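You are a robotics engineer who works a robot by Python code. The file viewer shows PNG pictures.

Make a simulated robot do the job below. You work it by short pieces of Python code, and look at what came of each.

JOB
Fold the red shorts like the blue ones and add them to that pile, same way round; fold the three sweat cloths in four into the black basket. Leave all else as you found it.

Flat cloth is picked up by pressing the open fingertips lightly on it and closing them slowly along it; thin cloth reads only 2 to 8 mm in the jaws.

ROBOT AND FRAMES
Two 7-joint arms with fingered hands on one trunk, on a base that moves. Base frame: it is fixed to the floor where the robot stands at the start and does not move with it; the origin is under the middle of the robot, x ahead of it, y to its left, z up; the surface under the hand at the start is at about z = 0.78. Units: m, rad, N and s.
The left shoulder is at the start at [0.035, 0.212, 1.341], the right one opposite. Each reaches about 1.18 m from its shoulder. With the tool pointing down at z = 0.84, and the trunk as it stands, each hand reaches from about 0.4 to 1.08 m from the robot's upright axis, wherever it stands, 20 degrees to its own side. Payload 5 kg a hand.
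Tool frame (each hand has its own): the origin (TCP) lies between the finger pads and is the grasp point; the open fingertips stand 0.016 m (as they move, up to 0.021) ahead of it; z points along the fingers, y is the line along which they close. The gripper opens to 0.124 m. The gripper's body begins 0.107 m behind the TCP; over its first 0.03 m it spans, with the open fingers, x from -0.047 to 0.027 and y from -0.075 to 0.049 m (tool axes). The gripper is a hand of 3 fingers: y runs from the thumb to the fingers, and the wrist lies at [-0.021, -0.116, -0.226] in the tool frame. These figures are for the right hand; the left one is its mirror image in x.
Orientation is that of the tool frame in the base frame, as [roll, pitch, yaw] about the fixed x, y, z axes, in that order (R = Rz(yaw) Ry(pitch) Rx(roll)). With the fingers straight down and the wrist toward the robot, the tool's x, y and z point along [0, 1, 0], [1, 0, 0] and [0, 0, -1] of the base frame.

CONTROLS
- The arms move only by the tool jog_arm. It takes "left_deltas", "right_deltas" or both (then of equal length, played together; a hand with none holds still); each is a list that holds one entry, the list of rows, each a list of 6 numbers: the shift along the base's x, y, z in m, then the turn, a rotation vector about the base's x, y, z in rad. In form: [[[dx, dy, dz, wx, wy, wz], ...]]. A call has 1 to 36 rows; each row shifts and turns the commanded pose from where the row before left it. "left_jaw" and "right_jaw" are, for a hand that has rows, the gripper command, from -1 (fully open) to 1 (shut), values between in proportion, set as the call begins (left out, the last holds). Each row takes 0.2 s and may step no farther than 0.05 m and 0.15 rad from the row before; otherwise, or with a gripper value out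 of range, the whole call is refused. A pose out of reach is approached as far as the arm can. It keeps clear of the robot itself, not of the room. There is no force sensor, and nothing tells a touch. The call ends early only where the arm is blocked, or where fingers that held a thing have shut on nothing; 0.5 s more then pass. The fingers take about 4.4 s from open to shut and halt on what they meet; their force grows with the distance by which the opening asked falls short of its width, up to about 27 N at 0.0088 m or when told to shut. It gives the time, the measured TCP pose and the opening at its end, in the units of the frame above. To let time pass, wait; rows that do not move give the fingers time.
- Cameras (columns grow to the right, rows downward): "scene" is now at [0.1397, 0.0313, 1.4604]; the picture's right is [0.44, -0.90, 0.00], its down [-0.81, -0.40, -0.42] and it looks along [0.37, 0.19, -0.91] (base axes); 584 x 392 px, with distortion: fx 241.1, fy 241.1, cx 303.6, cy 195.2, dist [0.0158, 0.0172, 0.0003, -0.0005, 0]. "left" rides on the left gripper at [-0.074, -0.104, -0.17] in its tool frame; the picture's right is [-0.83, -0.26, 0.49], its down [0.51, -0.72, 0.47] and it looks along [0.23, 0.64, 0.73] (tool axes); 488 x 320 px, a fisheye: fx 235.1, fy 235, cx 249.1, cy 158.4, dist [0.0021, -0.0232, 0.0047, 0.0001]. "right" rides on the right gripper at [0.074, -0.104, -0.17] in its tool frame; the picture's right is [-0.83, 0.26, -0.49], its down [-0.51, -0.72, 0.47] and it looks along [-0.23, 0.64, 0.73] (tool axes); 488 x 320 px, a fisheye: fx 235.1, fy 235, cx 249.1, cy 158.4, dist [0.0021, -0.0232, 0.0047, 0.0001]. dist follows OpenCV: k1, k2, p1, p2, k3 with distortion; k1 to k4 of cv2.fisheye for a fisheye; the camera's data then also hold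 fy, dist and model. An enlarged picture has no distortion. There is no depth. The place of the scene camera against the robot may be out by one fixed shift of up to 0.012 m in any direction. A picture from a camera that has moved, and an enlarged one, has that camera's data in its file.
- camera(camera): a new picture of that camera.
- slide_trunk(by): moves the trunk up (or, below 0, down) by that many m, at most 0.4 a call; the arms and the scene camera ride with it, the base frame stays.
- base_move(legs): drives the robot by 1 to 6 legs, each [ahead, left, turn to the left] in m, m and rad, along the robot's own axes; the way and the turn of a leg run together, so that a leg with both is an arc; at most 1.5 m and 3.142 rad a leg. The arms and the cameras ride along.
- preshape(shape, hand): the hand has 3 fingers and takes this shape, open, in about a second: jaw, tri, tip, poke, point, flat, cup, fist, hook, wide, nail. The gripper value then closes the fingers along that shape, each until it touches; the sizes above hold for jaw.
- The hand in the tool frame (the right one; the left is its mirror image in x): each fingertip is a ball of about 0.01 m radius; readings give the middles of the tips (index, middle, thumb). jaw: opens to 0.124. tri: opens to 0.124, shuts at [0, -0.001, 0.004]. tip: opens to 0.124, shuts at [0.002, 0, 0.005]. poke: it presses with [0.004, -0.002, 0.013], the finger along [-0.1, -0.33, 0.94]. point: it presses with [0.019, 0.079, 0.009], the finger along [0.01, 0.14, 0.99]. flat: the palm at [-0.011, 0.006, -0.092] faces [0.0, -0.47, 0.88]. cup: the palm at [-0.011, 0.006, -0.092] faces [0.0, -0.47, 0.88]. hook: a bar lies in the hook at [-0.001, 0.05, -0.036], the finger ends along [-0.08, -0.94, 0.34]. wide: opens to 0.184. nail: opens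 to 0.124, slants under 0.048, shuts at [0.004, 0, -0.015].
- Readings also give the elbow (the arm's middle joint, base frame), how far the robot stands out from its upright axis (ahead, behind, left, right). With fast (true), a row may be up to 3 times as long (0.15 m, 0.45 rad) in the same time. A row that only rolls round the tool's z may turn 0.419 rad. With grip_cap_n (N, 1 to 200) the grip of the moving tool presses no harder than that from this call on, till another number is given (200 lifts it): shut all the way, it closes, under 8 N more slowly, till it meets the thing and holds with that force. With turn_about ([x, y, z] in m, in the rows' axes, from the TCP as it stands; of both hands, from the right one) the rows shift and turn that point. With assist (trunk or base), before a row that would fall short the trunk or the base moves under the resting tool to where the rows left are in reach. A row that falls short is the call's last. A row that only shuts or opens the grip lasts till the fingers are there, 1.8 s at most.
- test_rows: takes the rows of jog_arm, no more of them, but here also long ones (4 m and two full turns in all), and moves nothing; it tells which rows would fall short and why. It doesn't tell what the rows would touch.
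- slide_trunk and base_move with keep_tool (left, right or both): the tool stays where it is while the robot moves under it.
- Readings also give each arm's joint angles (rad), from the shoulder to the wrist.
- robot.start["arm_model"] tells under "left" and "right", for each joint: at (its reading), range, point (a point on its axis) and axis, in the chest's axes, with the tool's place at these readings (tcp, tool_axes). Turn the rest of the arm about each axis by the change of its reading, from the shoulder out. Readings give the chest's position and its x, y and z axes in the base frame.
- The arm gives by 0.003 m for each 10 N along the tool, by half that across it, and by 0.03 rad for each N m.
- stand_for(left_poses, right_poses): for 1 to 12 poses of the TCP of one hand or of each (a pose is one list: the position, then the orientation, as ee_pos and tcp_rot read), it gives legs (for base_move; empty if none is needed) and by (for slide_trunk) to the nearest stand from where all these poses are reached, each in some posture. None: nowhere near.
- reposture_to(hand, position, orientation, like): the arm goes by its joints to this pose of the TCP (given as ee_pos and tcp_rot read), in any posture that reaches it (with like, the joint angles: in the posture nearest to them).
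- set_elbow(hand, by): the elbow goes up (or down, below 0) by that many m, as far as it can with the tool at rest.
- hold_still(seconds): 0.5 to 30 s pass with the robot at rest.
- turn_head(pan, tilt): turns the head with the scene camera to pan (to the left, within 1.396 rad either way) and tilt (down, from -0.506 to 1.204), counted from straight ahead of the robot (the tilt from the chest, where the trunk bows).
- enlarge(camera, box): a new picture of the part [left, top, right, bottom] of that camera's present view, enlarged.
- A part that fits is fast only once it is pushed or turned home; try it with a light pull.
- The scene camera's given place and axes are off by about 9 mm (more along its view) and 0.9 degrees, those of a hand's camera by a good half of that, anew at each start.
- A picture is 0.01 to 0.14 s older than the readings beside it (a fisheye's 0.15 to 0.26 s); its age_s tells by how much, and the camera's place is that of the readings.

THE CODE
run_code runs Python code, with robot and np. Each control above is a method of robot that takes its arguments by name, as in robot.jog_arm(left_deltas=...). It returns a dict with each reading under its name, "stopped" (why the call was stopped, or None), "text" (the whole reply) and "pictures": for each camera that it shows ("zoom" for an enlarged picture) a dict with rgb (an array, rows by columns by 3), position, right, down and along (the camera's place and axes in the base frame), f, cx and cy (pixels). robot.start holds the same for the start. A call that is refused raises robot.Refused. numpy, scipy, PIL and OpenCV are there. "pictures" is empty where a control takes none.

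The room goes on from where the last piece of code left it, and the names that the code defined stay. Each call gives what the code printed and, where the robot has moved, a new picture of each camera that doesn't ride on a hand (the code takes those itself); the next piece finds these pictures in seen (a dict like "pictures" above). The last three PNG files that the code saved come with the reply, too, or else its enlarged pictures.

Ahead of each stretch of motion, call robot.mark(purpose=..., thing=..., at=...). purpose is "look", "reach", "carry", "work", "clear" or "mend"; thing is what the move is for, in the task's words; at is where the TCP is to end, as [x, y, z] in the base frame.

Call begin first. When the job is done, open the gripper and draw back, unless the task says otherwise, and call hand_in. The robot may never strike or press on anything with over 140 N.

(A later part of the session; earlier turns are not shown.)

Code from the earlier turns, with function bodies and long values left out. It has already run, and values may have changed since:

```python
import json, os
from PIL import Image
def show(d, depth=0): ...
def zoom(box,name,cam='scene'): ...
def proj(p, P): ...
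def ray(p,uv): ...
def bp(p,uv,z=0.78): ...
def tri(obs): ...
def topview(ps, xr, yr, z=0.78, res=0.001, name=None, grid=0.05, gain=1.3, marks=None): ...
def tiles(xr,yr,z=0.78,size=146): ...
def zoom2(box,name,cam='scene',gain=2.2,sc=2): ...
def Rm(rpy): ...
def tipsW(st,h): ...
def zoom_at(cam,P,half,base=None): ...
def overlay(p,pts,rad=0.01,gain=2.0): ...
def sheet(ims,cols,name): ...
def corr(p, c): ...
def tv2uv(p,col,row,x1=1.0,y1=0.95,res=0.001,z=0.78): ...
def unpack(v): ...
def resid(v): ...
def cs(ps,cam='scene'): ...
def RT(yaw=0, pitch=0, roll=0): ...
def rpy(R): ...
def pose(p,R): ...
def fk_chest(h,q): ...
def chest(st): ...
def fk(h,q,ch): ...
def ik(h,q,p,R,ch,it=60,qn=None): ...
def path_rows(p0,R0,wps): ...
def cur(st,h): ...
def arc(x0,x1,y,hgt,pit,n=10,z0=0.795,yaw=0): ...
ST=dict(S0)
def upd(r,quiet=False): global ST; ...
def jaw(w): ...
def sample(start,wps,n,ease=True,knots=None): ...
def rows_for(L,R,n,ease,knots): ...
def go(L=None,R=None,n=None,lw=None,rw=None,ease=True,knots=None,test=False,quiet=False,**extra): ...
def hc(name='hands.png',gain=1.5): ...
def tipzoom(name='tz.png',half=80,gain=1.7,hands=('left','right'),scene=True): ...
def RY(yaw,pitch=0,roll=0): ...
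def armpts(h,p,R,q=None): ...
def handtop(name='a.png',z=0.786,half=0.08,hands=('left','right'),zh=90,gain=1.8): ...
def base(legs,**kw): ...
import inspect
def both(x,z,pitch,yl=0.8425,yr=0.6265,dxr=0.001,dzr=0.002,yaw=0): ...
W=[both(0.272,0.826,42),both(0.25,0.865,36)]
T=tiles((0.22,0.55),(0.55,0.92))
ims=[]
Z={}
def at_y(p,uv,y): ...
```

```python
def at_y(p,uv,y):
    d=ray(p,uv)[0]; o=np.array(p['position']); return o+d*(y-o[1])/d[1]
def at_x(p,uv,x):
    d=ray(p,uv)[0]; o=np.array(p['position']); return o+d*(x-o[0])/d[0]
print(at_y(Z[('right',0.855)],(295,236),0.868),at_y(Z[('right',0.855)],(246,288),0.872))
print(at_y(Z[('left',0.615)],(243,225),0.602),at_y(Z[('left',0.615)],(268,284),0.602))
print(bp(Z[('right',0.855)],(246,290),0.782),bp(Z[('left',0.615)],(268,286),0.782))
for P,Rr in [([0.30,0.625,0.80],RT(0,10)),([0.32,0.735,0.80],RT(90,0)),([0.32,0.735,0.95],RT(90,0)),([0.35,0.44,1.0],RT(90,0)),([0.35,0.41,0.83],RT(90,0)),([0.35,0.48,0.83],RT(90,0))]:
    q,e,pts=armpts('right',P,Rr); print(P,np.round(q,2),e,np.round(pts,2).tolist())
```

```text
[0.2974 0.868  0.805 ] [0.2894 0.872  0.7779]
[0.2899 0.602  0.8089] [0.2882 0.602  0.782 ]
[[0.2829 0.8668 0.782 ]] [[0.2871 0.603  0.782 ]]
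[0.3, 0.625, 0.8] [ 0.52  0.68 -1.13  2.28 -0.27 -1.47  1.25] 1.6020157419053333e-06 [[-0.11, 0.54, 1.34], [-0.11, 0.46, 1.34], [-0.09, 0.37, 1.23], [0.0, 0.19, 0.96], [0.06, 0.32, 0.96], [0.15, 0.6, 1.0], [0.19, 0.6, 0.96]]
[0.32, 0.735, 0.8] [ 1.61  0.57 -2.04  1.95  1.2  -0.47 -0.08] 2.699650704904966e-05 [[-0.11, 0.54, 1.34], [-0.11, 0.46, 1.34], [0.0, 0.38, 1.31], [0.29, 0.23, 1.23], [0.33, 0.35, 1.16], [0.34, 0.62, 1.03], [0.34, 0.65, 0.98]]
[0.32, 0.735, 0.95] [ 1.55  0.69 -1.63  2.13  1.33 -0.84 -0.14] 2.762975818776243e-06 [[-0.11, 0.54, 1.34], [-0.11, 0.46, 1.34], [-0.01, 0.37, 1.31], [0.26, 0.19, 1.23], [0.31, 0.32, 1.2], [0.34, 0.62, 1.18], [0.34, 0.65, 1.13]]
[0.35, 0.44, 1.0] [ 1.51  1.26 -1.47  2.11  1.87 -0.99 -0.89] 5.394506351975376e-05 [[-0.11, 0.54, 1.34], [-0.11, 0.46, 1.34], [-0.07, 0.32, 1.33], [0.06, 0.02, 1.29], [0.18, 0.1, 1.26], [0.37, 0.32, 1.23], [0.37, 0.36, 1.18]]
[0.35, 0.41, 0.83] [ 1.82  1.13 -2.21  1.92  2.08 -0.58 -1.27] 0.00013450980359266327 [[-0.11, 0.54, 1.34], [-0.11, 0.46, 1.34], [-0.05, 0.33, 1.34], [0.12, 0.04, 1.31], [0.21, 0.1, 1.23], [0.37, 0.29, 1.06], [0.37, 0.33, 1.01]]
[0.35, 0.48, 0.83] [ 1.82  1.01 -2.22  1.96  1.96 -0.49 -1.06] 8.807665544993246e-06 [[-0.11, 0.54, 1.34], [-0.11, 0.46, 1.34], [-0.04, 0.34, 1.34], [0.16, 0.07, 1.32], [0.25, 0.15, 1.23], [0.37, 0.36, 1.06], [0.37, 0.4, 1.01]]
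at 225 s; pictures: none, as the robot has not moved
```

```python
robot.mark(purpose='work',thing='teal sweat cloth',at=[0.266,0.8425,0.798])
W=[both(0.277,0.850,10,yl=0.843,yr=0.626),both(0.280,0.822,-5,yl=0.845,yr=0.627),both(0.268,0.7985,-5,yl=0.845,yr=0.627,dxr=0.0)]
r=go(L=[w[0] for w in W],R=[w[1] for w in W],n=12)
tipzoom('a.png',half=70)
```

```text
t 227.9 stopped None
  left [0.2684, 0.8449, 0.8001] [-3.058, 0.002, 1.566] w 0.0297 elb [0.0259, 1.2791, 1.108] q [ 0.78  1.04 -1.3   2.35  0.19 -1.32  1.38]
  right [0.2692, 0.6274, 0.8018] [-3.063, -0.002, 1.574] w 0.0306 elb [0.012, 0.1991, 0.959] q [ 0.54  0.64 -1.05  2.3   0.04 -1.6   1.16]
   left err [ 0.0004 -0.0001  0.0016] [-0.002 -0.004 -0.005] tips [[-0.0074, 0.0244, 0.0053], [0.0162, 0.0245, 0.0047], [-0.0007, -0.0269, 0.0042]]
   right err [0.0012 0.0004 0.0013] [ 0.002 -0.009  0.003] tips [[0.0086, 0.0244, 0.0046], [-0.0148, 0.0256, 0.0055], [-0.0002, -0.0257, 0.0029]]
at 228 s; pictures: scene, a.png
```

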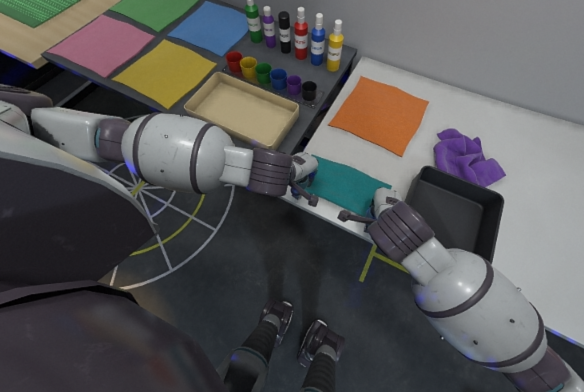

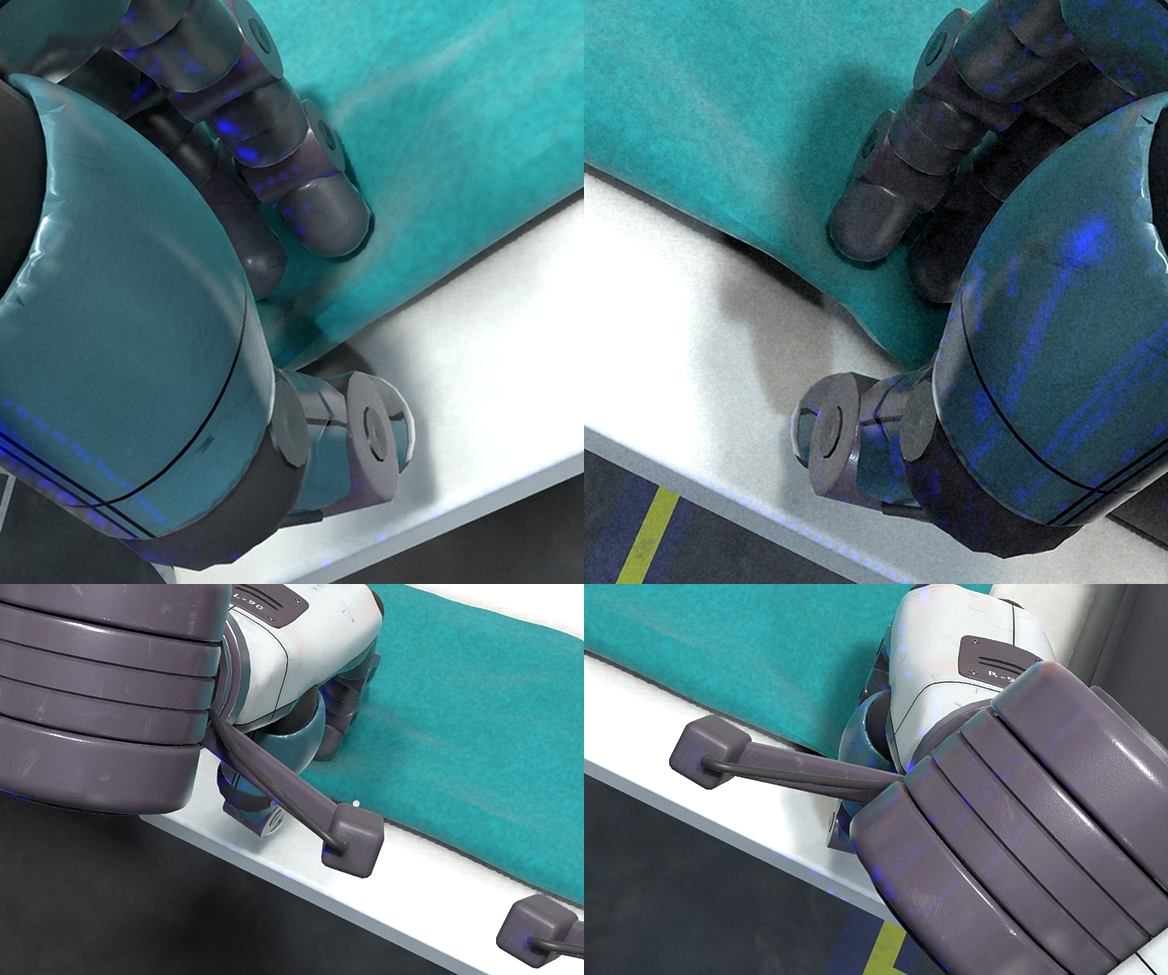

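```python
robot.mark(purpose='reach',thing='teal sweat cloth',at=[0.318,0.737,0.84])
WL=[([0.268,0.848,0.83],RT(0,0)),([0.268,0.89,0.885],RT(-5,20)),([0.27,0.92,0.905],RT(-10,32))]
WR=[([0.27,0.629,0.832],RT(4,-4)),([0.295,0.68,0.87],RT(50,0)),([0.318,0.737,0.845],RT(90,0.5))]
go(L=WL,R=WR,n=18,test=True)
r=go(L=WL,R=WR,n=18,rw=0.06)
ps=hc()
T=tiles((0.22,0.55),(0.55,0.92))
topview(cs(T),(0.2,0.56),(0.52,0.94),z=0.786,res=0.0005,name='a.png',marks=np.vstack([tipsW(ST,'right')]))
```

```text
TEST 0.012 0.126 left hand would fall short: row 11 (row 11: joint 4 at its end (1 is at the shoulder); short by 0.01 m and 0.052 rad; another posture of the arm reaches the last pose; with assist the robot looks for a place from which the rows are in reach)
left fingertips at the last pose, as now bent (base frame): [[0.292, 0.908, 0.913], [0.296, 0.931, 0.913], [0.25, 0.923, 0.887]]
right fingertips at the last pose, as now bent (base frame): [[0.31, 0.762, 0.84], [0.333, 0.763, 0.84], [0.319, 0.712, 0.841]]
TEST 0.012 0.126 left hand would fall short: row 11 (row 11: joint 4 at its end (1 is at the shoulder); short by 0.01 m and 0.052 rad; another posture of the arm reaches the last pose; with assist the robot looks for a place from which the rows are in reach)
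left fingertips at the last pose, as now bent (base frame): [[0.292, 0.908, 0.913], [0.296, 0.931, 0.913], [0.25, 0.923, 0.887]]
right fingertips at the last pose, as now bent (base frame): [[0.31, 0.762, 0.84], [0.333, 0.763, 0.84], [0.319, 0.712, 0.841]]
Traceback (most recent call last):
  File "code90", line 6, in <module>
    r=go(L=WL,R=WR,n=18,rw=0.06)
  File "code12", line 31, in go
    raise RuntimeError('not run')
RuntimeError: not run
at 228 s; pictures: scene
```

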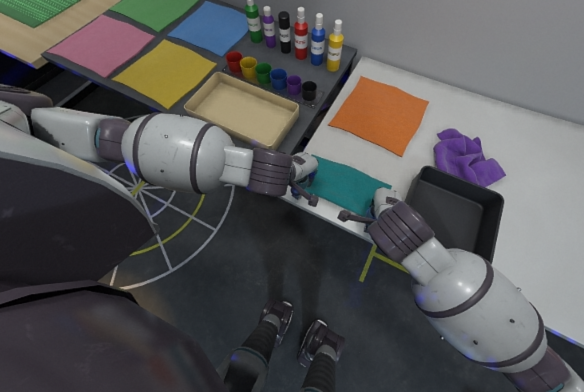

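```python
WL=[([0.272,0.848,0.83],RT(0,0)),([0.30,0.89,0.875],RT(-5,20)),([0.32,0.92,0.895],RT(-12,32))]
r=go(L=WL,R=WR,n=18,rw=0.06)
ps=hc()
T=tiles((0.22,0.55),(0.55,0.92))
topview(cs(T),(0.2,0.56),(0.52,0.94),z=0.786,res=0.0005,name='a.png',marks=np.vstack([tipsW(ST,'right')]))
```

```text
t 231.9 stopped None
  left [0.3199, 0.9202, 0.8935] [2.587, -0.005, 1.359] w 0.0282 elb [-0.062, 1.345, 1.2181] q [ 0.61  1.36 -1.27  2.4  -0.7  -0.9   1.78]
  right [0.3192, 0.7375, 0.845] [3.129, 0.0, -3.14] w 0.0576 elb [0.1829, 0.205, 1.064] q [ 1.06  0.64 -1.29  2.02  1.15 -1.   -0.36]
   left err [-0.0001  0.0002 -0.0015] [ 0.006  0.003 -0.002] tips [[-0.0074, 0.0244, 0.0053], [0.0156, 0.0245, 0.0048], [-0.0007, -0.0269, 0.0042]]
   right err [0.0012 0.0005 0.    ] [0.004 0.    0.002] tips [[0.0081, 0.039, 0.0048], [-0.0151, 0.0391, 0.0048], [0.0, -0.0411, 0.004]]
at 232 s; pictures: scene, hands.png, a.png
```

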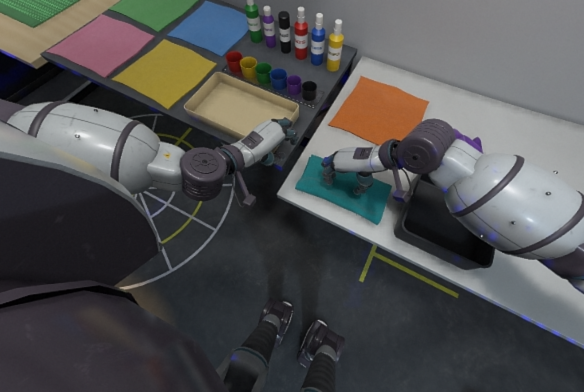

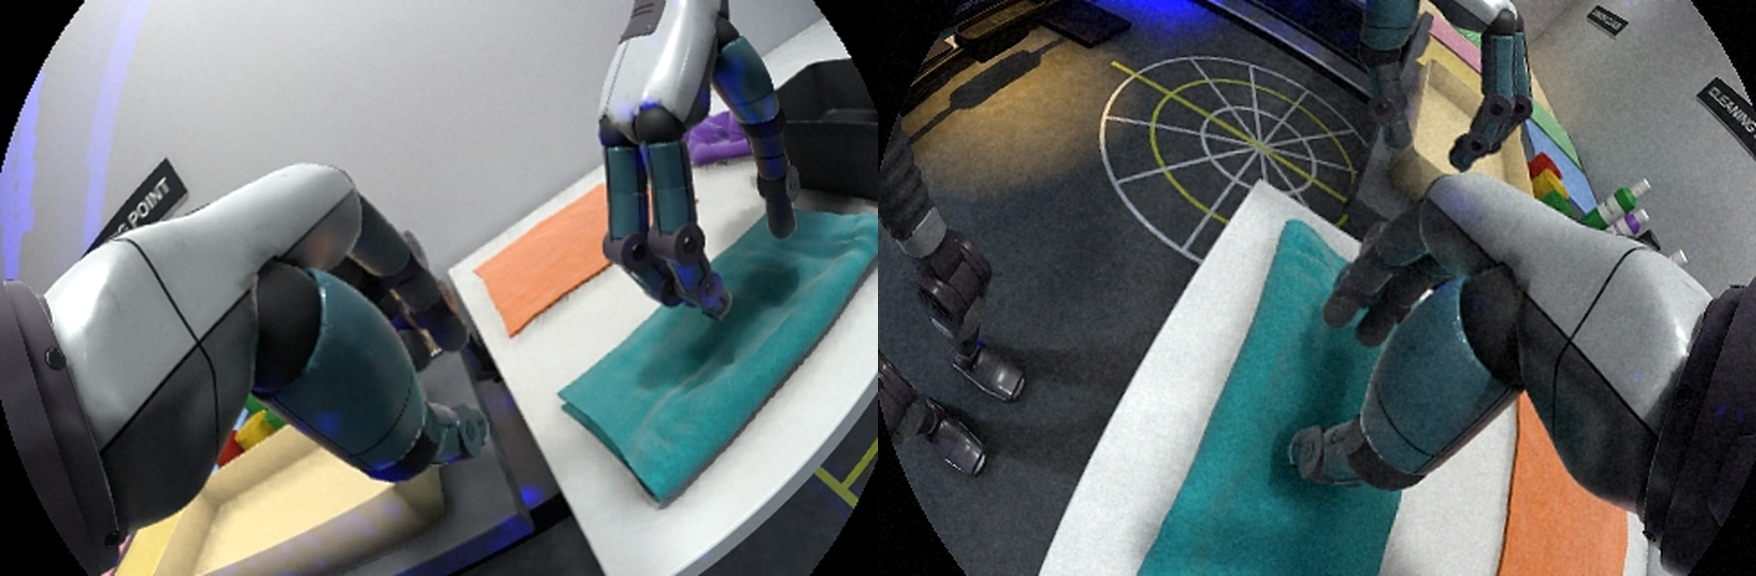

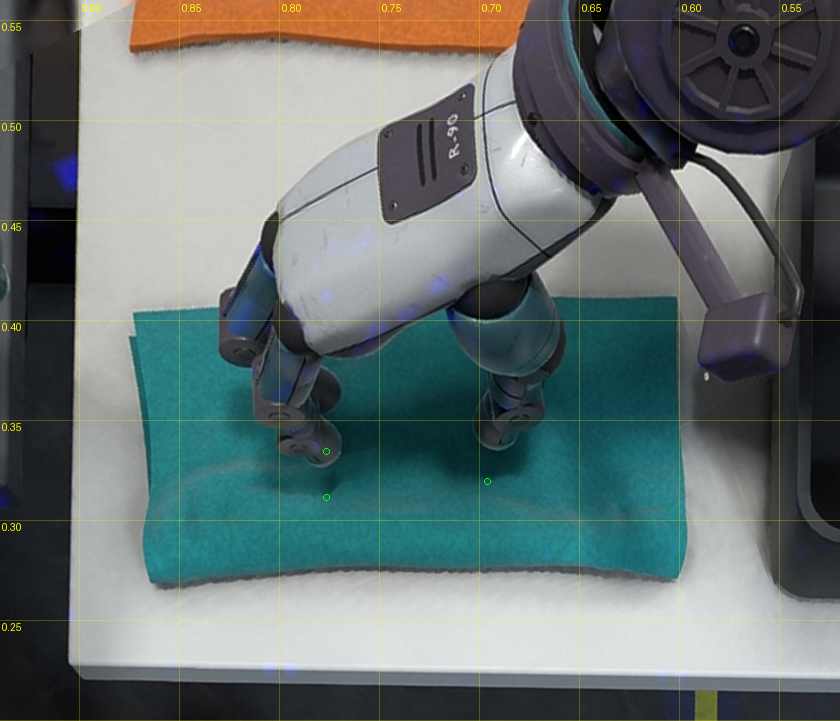

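```python
robot.mark(purpose='reach',thing='teal sweat cloth',at=[0.311,0.736,0.796])
r=go(R=[([0.311,0.736,0.796],RT(90,0.5))],n=6)
print(tipsW(ST,'right'))
```

```text
t 233.5 stopped None
  left [0.3188, 0.9197, 0.8937] [2.587, -0.005, 1.359] w 0.0282 elb [-0.062, 1.345, 1.2181] q [ 0.61  1.36 -1.27  2.4  -0.7  -0.9   1.78]
  right [0.3123, 0.7369, 0.7999] [3.128, 0.003, 3.141] w 0.0579 elb [0.1681, 0.2079, 1.0471] q [ 1.01  0.63 -1.31  1.96  1.1  -0.95 -0.4 ]
   right err [0.0013 0.0009 0.0039] [ 0.005 -0.003 -0.001] tips [[0.0081, 0.039, 0.0048], [-0.0162, 0.039, 0.0053], [-0.0002, -0.0403, 0.0024]]
[[0.3042 0.776  0.7956]
 [0.3285 0.776  0.7952]
 [0.3125 0.6966 0.797 ]]
at 234 s; pictures: scene
```

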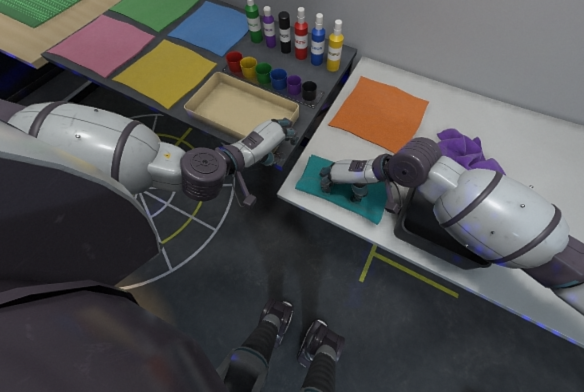

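```python
robot.mark(purpose='reach',thing='teal sweat cloth',at=[0.311,0.736,0.797])
r=go(R=[([0.311,0.736,0.797],RT(90,0.5))],n=12,rw=0.0)
ps=hc()
T=tiles((0.22,0.55),(0.55,0.92))
topview(cs(T),(0.2,0.56),(0.52,0.94),z=0.786,res=0.0005,name='a.png',marks=np.vstack([tipsW(ST,'right')]))
tipzoom('b.png',hands=('right',),half=60,scene=True)
```

```text
t 239.1 stopped None
  left [0.3192, 0.9197, 0.894] [2.587, -0.005, 1.359] w 0.0282 elb [-0.062, 1.345, 1.2181] q [ 0.61  1.36 -1.27  2.4  -0.7  -0.9   1.78]
  right [0.3132, 0.7372, 0.8005] [3.129, 0.005, 3.14] w 0.0003 elb [0.169, 0.2081, 1.0471] q [ 1.01  0.63 -1.31  1.97  1.1  -0.95 -0.39]
   right err [0.0022 0.0012 0.0035] [ 0.004 -0.005 -0.002] tips [[0.0131, 0.004, 0.0042], [-0.0143, 0.0045, 0.0048], [0.0007, -0.0191, 0.003]]
at 239 s; pictures: scene, hands.png, a.png, b.png
```

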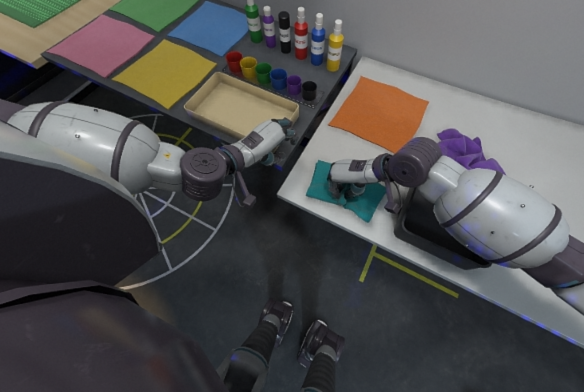

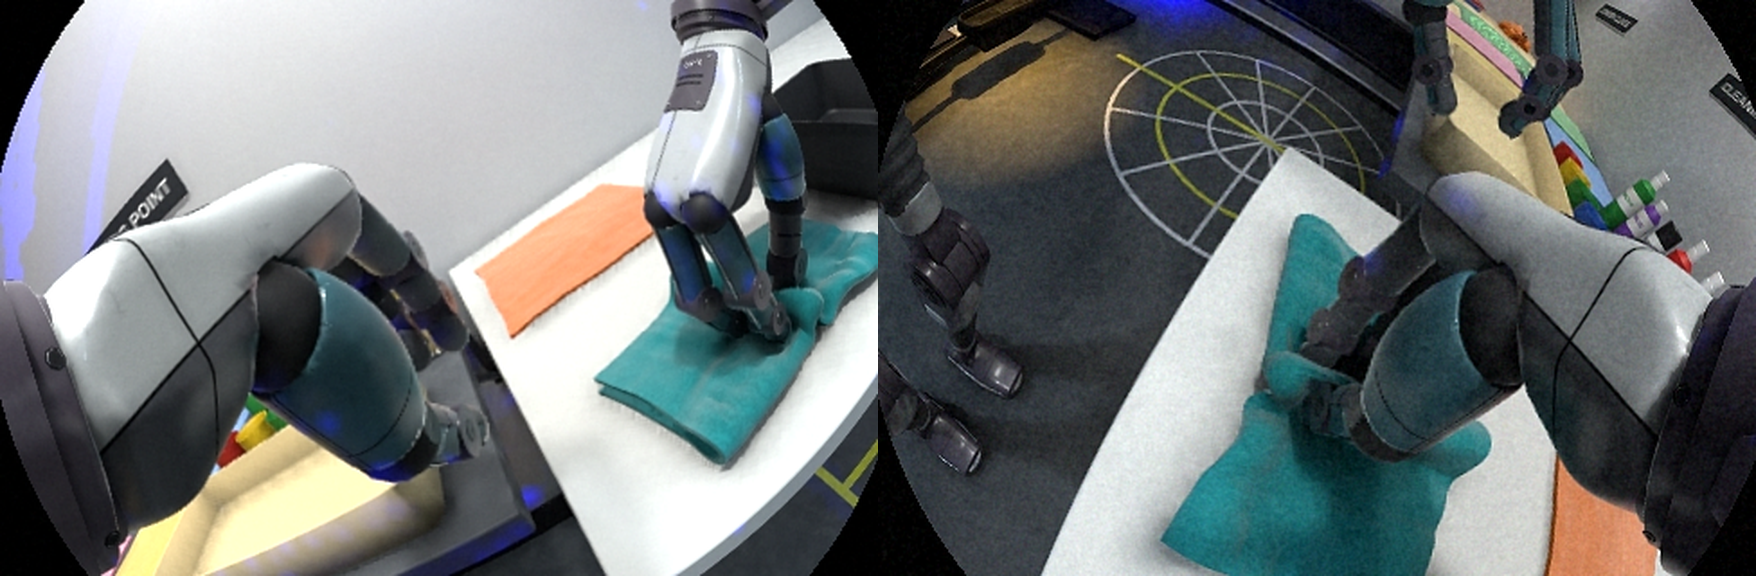

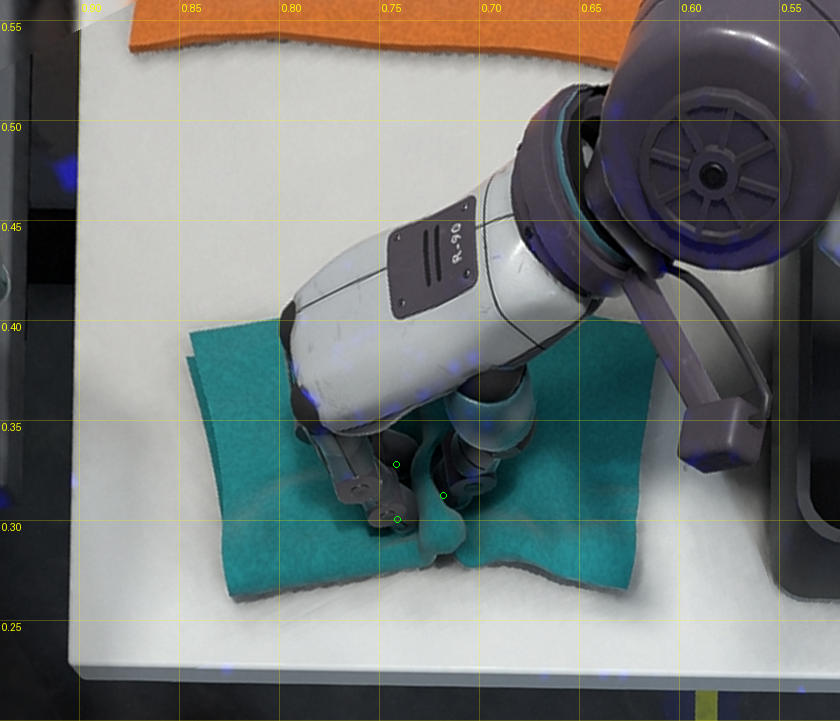

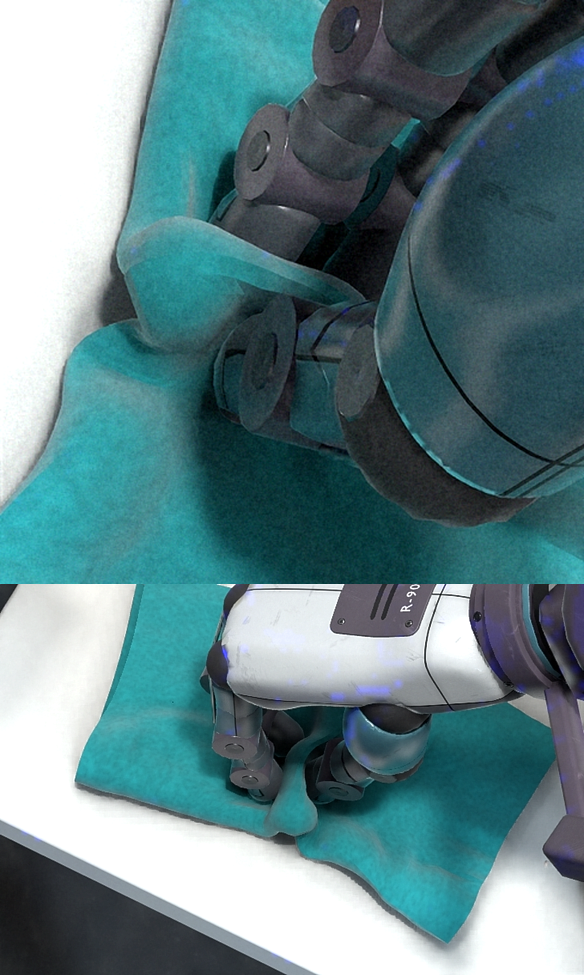

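```python
robot.mark(purpose='work',thing='teal sweat cloth',at=[0.315,0.73,0.95])
r=go(R=[([0.312,0.735,0.87],RT(90,0.5))],n=7)
ps=hc()
zoom2([270,110,450,231],'s.png',gain=1.5)
```

```text
t 241.0 stopped None
  left [0.3195, 0.9199, 0.8939] [2.587, -0.005, 1.359] w 0.0282 elb [-0.062, 1.345, 1.2181] q [ 0.61  1.36 -1.27  2.4  -0.7  -0.9   1.78]
  right [0.3128, 0.7356, 0.8699] [3.13, 0.002, 3.14] w 0.0 elb [0.185, 0.201, 1.069] q [ 1.07  0.65 -1.26  2.06  1.15 -1.04 -0.32]
   right err [ 0.0008  0.0006 -0.0001] [ 0.003 -0.002 -0.002] tips [[0.0131, 0.004, 0.0042], [-0.0143, 0.0045, 0.0048], [0.0007, -0.0191, 0.003]]
at 241 s; pictures: scene, hands.png, s.png
```

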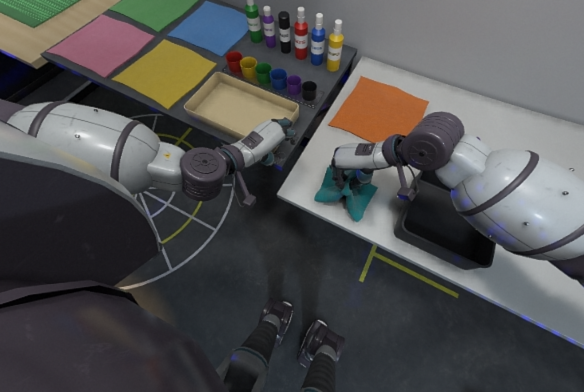

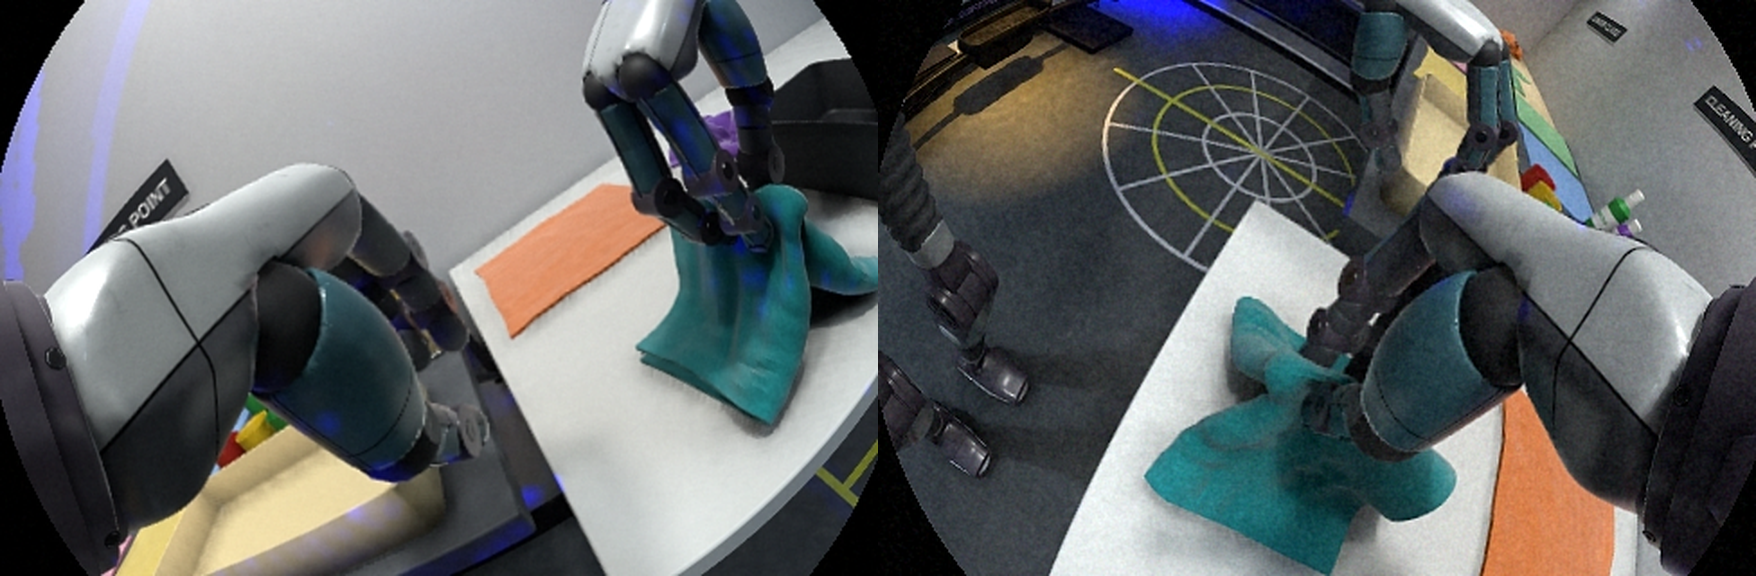

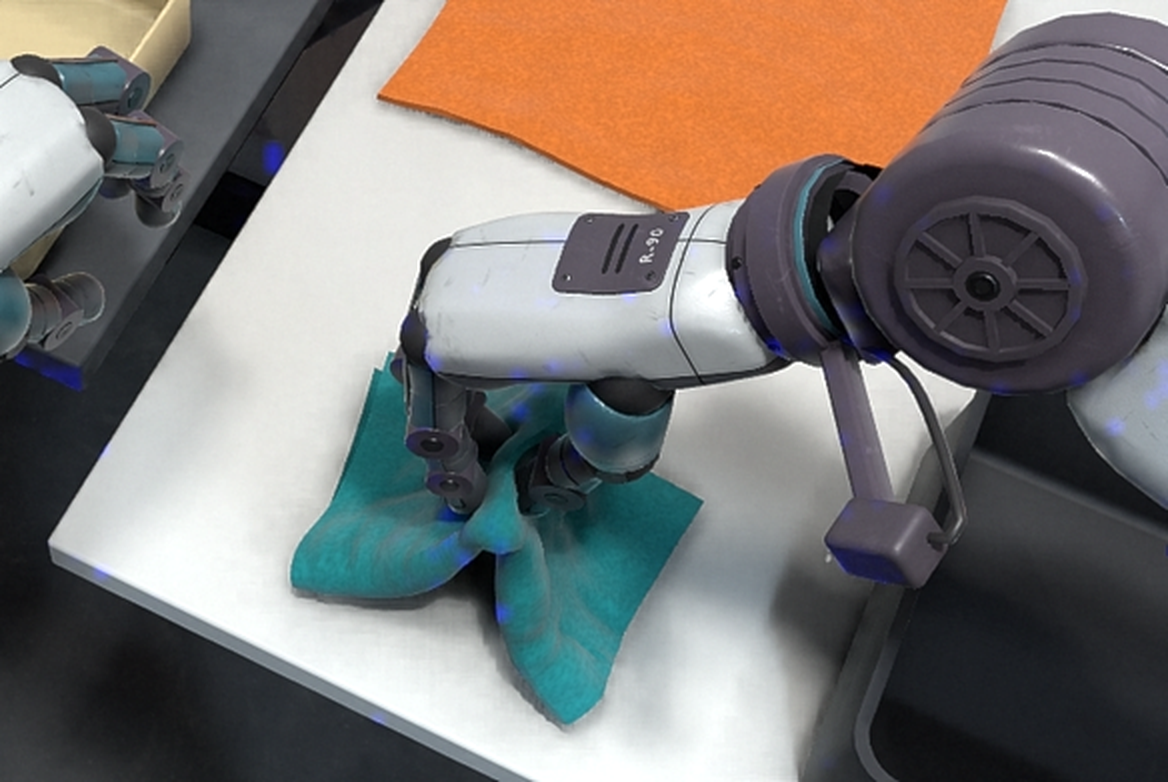

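```python
r=go(R=[([0.315,0.733,0.955],RT(90,0.5))],n=7)
ps=hc()
zoom2([270,100,450,221],'s.png',gain=1.5)
```

```text
t 242.9 stopped None
  left [0.3194, 0.9198, 0.8937] [2.587, -0.005, 1.359] w 0.0282 elb [-0.062, 1.345, 1.2181] q [ 0.61  1.36 -1.27  2.4  -0.7  -0.9   1.78]
  right [0.3157, 0.7337, 0.9547] [3.13, 0.0, 3.14] w 0.0 elb [0.2101, 0.1968, 1.1049] q [ 1.18  0.65 -1.21  2.15  1.24 -1.13 -0.24]
   right err [ 0.0007  0.0007 -0.0003] [ 0.003 -0.    -0.002] tips [[0.0131, 0.004, 0.0042], [-0.0143, 0.0045, 0.0048], [0.0007, -0.0191, 0.003]]
at 243 s; pictures: scene, hands.png, s.png
```

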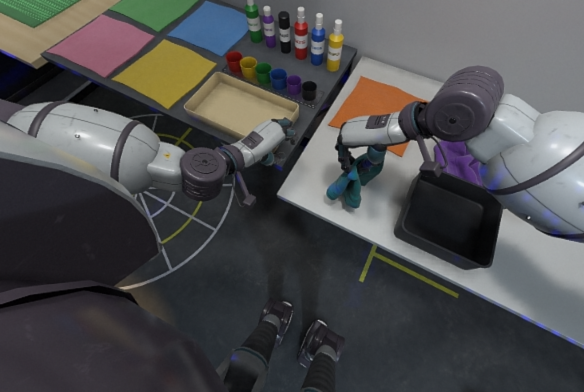

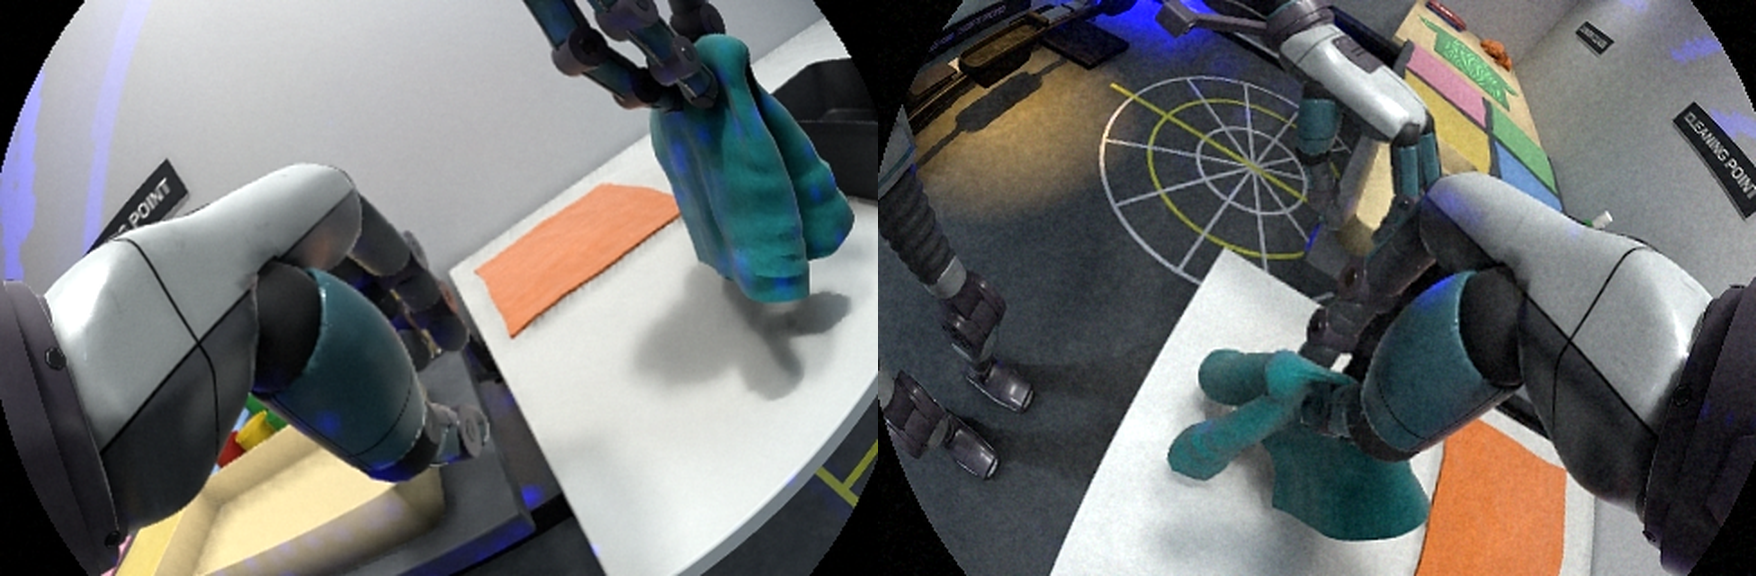

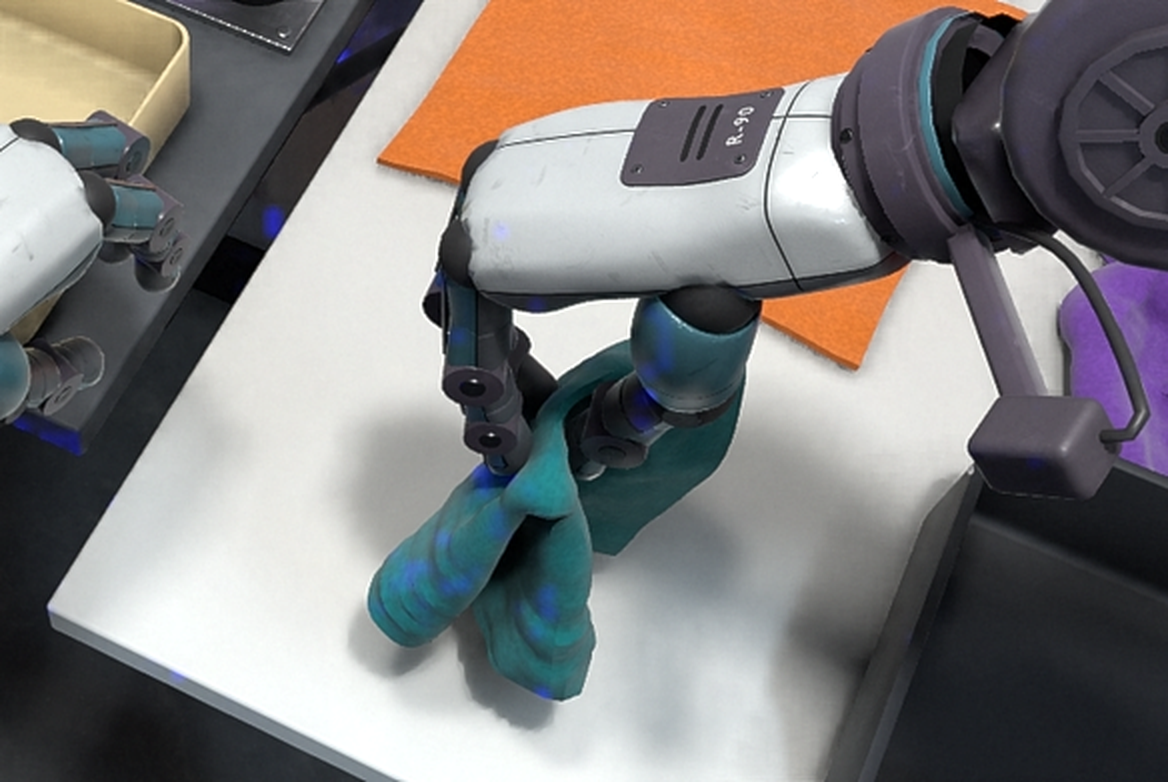

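```python
P=np.array([0.325,0.72,0.88])
Z={}
Z['l']=cs(zoom_at('left',P,110),'left'); Z['r']=cs(zoom_at('right',P,110),'right'); Z['s']=cs(zoom_at('scene',P,60))
ims=[Image.fromarray(np.clip(Z[k]['rgb']*2.0,0,255).astype(np.uint8)) for k in 'lrs']
ims=[i.resize((i.width*3//2,i.height*3//2),Image.LANCZOS) for i in ims]
print([i.size for i in ims]); sheet(ims[:2],2,'a.png'); ims[2].save('b.png')
for k in Z: print(Z[k]['position'])
```

```text
[(732, 732), (732, 732), (876, 586)]
[0.1365 0.8854 0.9847]
[0.2388 0.6298 1.1234]
[-0.0017  0.7025  1.4523]
at 243 s; pictures: a.png, b.png
```

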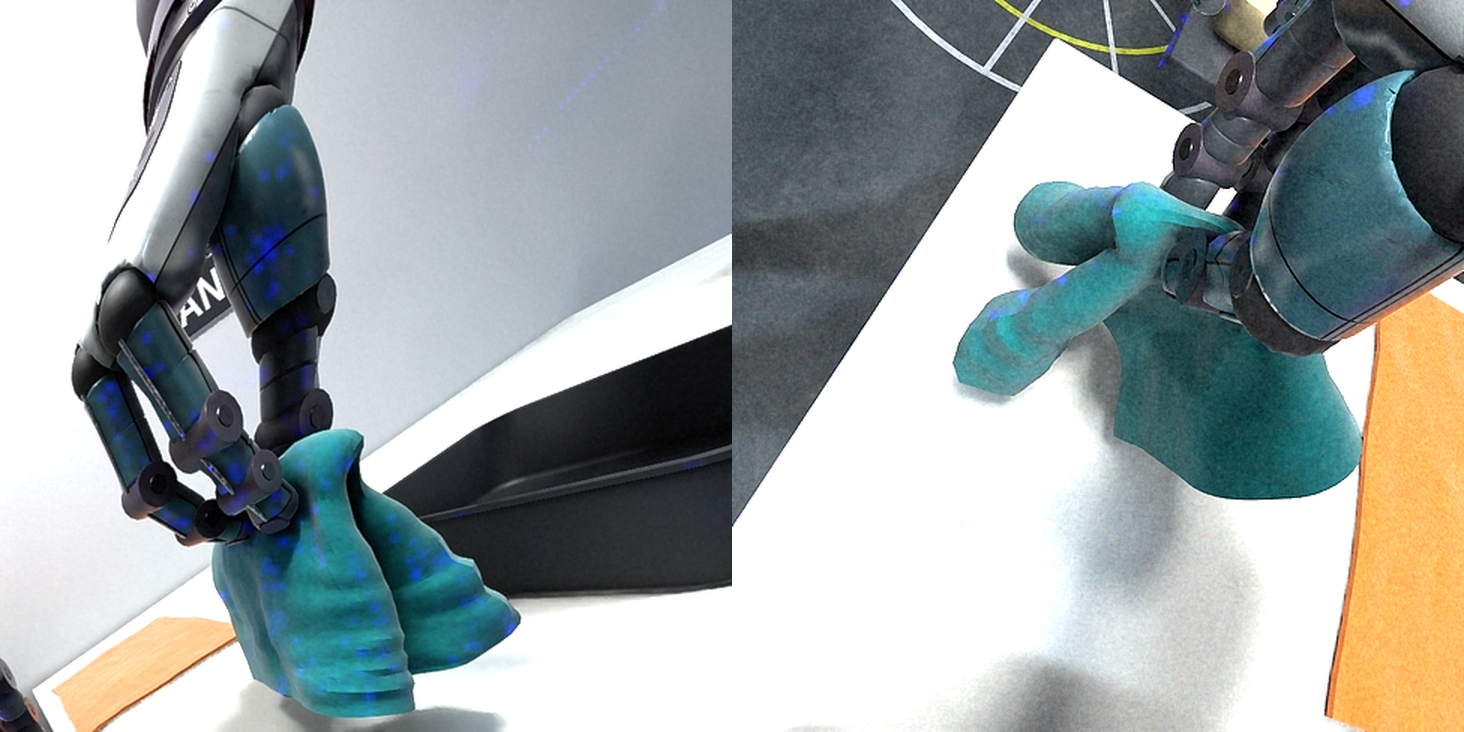

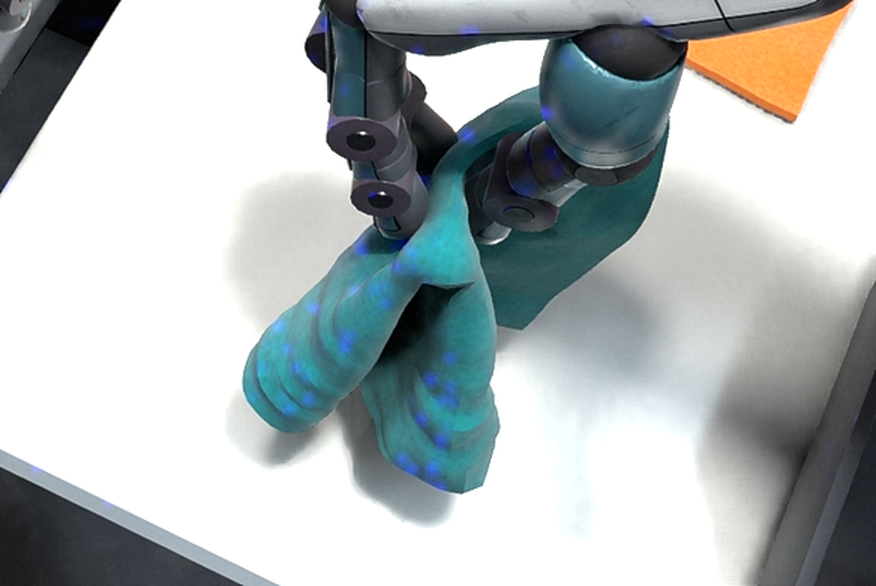

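```python
f=lambda u:np.array(u)/1.5
print('open corner R',tri([(Z['r'],f((383,434))),(Z['s'],f((523,329)))]))
print('crease end R',tri([(Z['r'],f((225,370))),(Z['s'],f((465,492))),(Z['l'],f((520,620)))]))
print('crease end L',tri([(Z['r'],f((285,225))),(Z['s'],f((275,428))),(Z['l'],f((412,705)))]))
print('ridge far end',tri([(Z['r'],f((628,450))),(Z['s'],f((668,130)))]))
print('centre',tri([(Z['r'],f((385,205))),(Z['s'],f((440,283))),(Z['l'],f((360,440)))]))
for z in (0.80,0.81,0.82): print(bp(Z['l'],f((252,677)),z))
```

```text
open corner R (array([0.3476, 0.6802, 0.8332]), [array([-2.2,  1. ]), array([-0.6, -2.6])])
crease end R (array([0.2684, 0.6764, 0.841 ]), [array([-5.5,  2.8]), array([-2.9,  0.3]), array([-7.6, -0.4])])
crease end L (array([0.2622, 0.7461, 0.8398]), [array([-3.2, -2. ]), array([3.9, 1. ]), array([-6.4,  0.5])])
ridge far end (array([0.3401, 0.6688, 1.0001]), [array([-13.2,  -7.3]), array([ 7.1, -8.5])])
centre (array([0.2785, 0.7149, 0.957 ]), [array([-3.7,  5.4]), array([-4.6,  1.1]), array([-4.6, -1.3])])
[[0.409  0.7126 0.8   ]]
[[0.3943 0.7219 0.81  ]]
[[0.3795 0.7313 0.82  ]]
at 243 s; pictures: none, as the robot has not moved
```

```python
T=tiles((0.24,0.50),(0.30,0.58),z=0.82)
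topview(cs(T),(0.22,0.52),(0.29,0.59),z=0.856,res=0.0005,name='a.png',gain=2.5,grid=0.02)
topview(cs(T),(0.22,0.52),(0.29,0.59),z=0.783,res=0.0005,name='b.png',gain=3.5,grid=0.02)
sheet([Image.open('a.png').copy(),Image.open('b.png').copy()],2,'a.png'); os.remove('b.png')
```

```text
at 243 s; pictures: a.png
```

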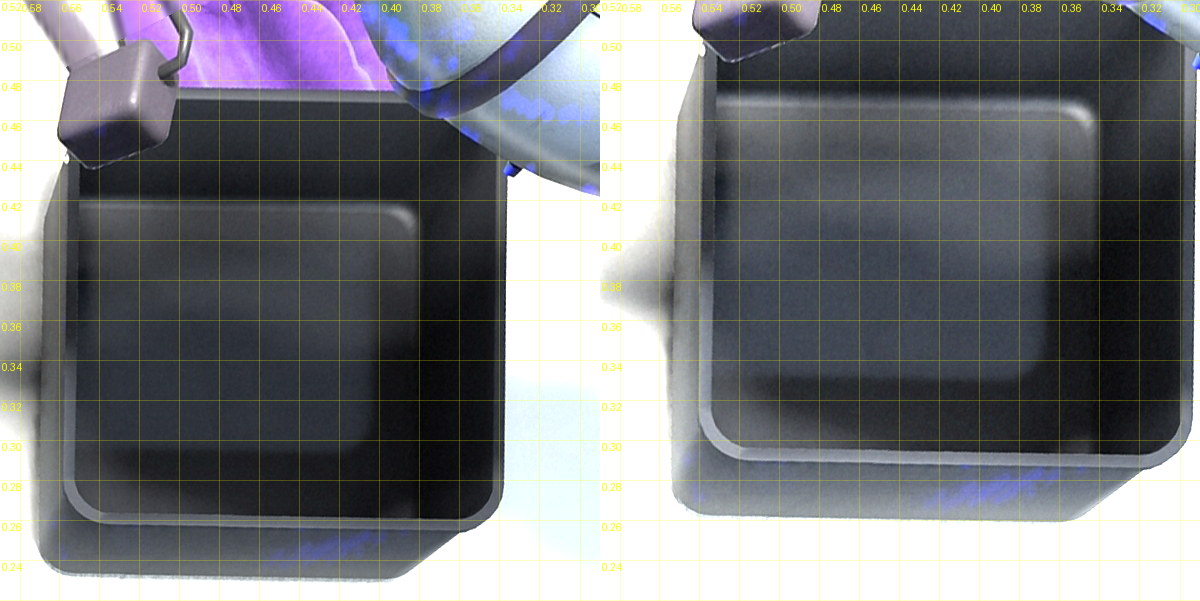

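```python
p0,R0=cur(ST,'right')
def tool(P): return np.round(R0.T@(np.asarray(P)-p0),4)
for nm,l,s in [('PIP',(222,417),(362,140)),('DIP',(265,470),(380,200)),('thumbIP',(315,410),(518,213))]:
    P,e=tri([(Z['l'],f(l)),(Z['s'],f(s))]); print(nm,P,tool(P),e)
for nm,l in [('MCP back',(103,290)),('PIP back',(178,455)),('thenar',(327,230)),('thumbMCP',(325,300)),('back of hand',(140,130))]:
    P=at_x(Z['l'],f(l),0.305); print(nm,tool(P))
for P,Rr in [([0.336,0.33,0.985],RT(90,0)),([0.336,0.40,0.90],RT(90,-10)),([0.336,0.475,0.82],RT(90,-20))]:
    q,e,pts=armpts('right',P,Rr); print(P,np.round(q,2),e,np.round(pts,2).tolist())
```

```text
PIP [0.2929 0.7514 0.9952] [ 0.0228  0.0181 -0.0403] [array([-0.2,  0.1]), array([0.1, 0.3])]
DIP [0.2939 0.7408 0.9656] [ 0.0218  0.0072 -0.0109] [array([-0.5,  0.1]), array([0.1, 0.5])]
thumbIP [0.3034 0.6999 0.9743] [ 0.0123 -0.0336 -0.02  ] [array([-0.9,  0.2]), array([0.2, 1. ])]
MCP back [ 0.0108  0.0358 -0.1083]
PIP back [ 0.0108  0.0336 -0.0385]
thenar [ 0.0106 -0.0631 -0.0791]
thumbMCP [ 0.0106 -0.0545 -0.057 ]
back of hand [ 0.0107 -0.0011 -0.1425]
[0.336, 0.33, 0.985] [ 1.06  1.4  -1.01  2.03  1.96 -1.11 -1.14] 4.194996653322984e-05 [[-0.11, 0.54, 1.34], [-0.11, 0.46, 1.34], [-0.1, 0.32, 1.32], [-0.02, -0.01, 1.28], [0.11, 0.04, 1.25], [0.36, 0.21, 1.21], [0.36, 0.25, 1.17]]
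[0.336, 0.4, 0.9] [ 1.09  1.22 -1.16  2.08  1.56 -1.09 -0.84] 2.020021710530647e-06 [[-0.11, 0.54, 1.34], [-0.11, 0.46, 1.34], [-0.08, 0.33, 1.31], [0.04, 0.02, 1.22], [0.16, 0.1, 1.18], [0.36, 0.33, 1.14], [0.36, 0.35, 1.09]]
[0.336, 0.475, 0.82] [ 1.11  0.98 -1.31  2.04  1.22 -1.18 -0.57] 4.0686815802632253e-07 [[-0.11, 0.54, 1.34], [-0.11, 0.46, 1.34], [-0.05, 0.34, 1.29], [0.11, 0.08, 1.15], [0.21, 0.19, 1.11], [0.36, 0.44, 1.07], [0.36, 0.46, 1.02]]
at 243 s; pictures: none, as the robot has not moved
```

```python
robot.mark(purpose='carry',thing='teal sweat cloth',at=[0.338,0.40,0.905])
WR=[([0.322,0.68,1.015],RT(90,0)),([0.335,0.45,1.03],RT(90,0)),([0.338,0.33,1.0],RT(90,-3)),([0.338,0.315,0.96],RT(90,-8)),([0.338,0.35,0.93],RT(90,-14)),([0.338,0.395,0.905],RT(90,-20))]
r=go(R=WR,n=30)
tipzoom('a.png',hands=('right',),half=110,gain=2.2)
```

```text
t 249.8 stopped None
  left [0.3196, 0.9199, 0.8937] [2.587, -0.005, 1.359] w 0.0282 elb [-0.062, 1.3439, 1.218] q [ 0.61  1.36 -1.27  2.4  -0.7  -0.9   1.78]
  right [0.3392, 0.3963, 0.9046] [-2.793, 0.002, 3.141] w 0.0 elb [0.0619, 0.039, 1.1969] q [ 1.08  1.14 -1.11  2.11  1.38 -1.28 -0.7 ]
   right err [ 0.0012  0.0013 -0.0004] [ 0.    -0.002 -0.001] tips [[0.0086, 0.0047, 0.005], [-0.016, 0.0035, 0.0058], [-0.0005, -0.0193, 0.0046]]
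at 251 s; pictures: scene, a.png
```

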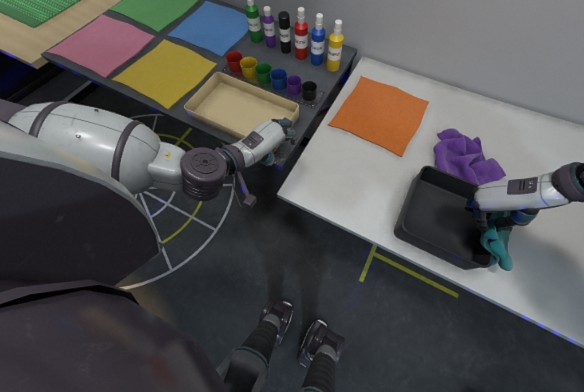

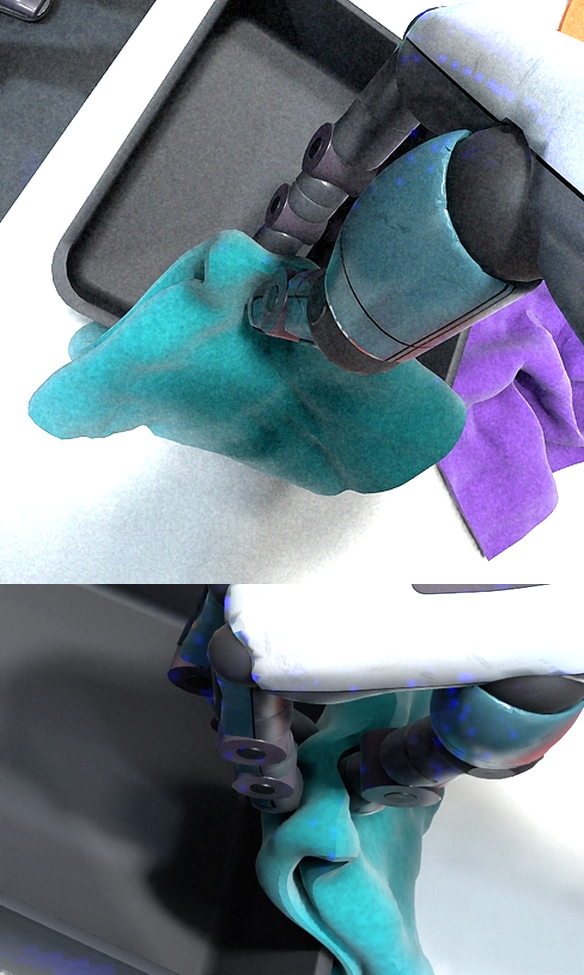

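```python
robot.mark(purpose='carry',thing='teal sweat cloth',at=[0.342,0.478,0.818])
WR=[([0.341,0.44,0.882],RT(90,-21)),([0.343,0.468,0.85],RT(90,-21)),([0.343,0.478,0.818],RT(90,-20))]
r=go(R=WR,n=10)
tipzoom('a.png',hands=('right',),half=110,gain=2.4)
zoom2([380,150,530,251],'s.png',gain=2.2)
```

```text
t 253.2 stopped None
  left [0.3194, 0.92, 0.8937] [2.587, -0.005, 1.359] w 0.0282 elb [-0.0622, 1.3449, 1.2179] q [ 0.61  1.36 -1.27  2.4  -0.7  -0.9   1.78]
  right [0.3439, 0.4784, 0.8174] [-2.793, 0.002, -3.139] w 0.0 elb [0.106, 0.0921, 1.1271] q [ 1.02  0.95 -1.2   2.02  1.19 -1.23 -0.6 ]
   right err [ 0.0009  0.0004 -0.0006] [ 0.    -0.002  0.003] tips [[0.0086, 0.0047, 0.005], [-0.016, 0.0035, 0.0058], [-0.0005, -0.0193, 0.0046]]
at 253 s; pictures: scene, a.png, s.png
```

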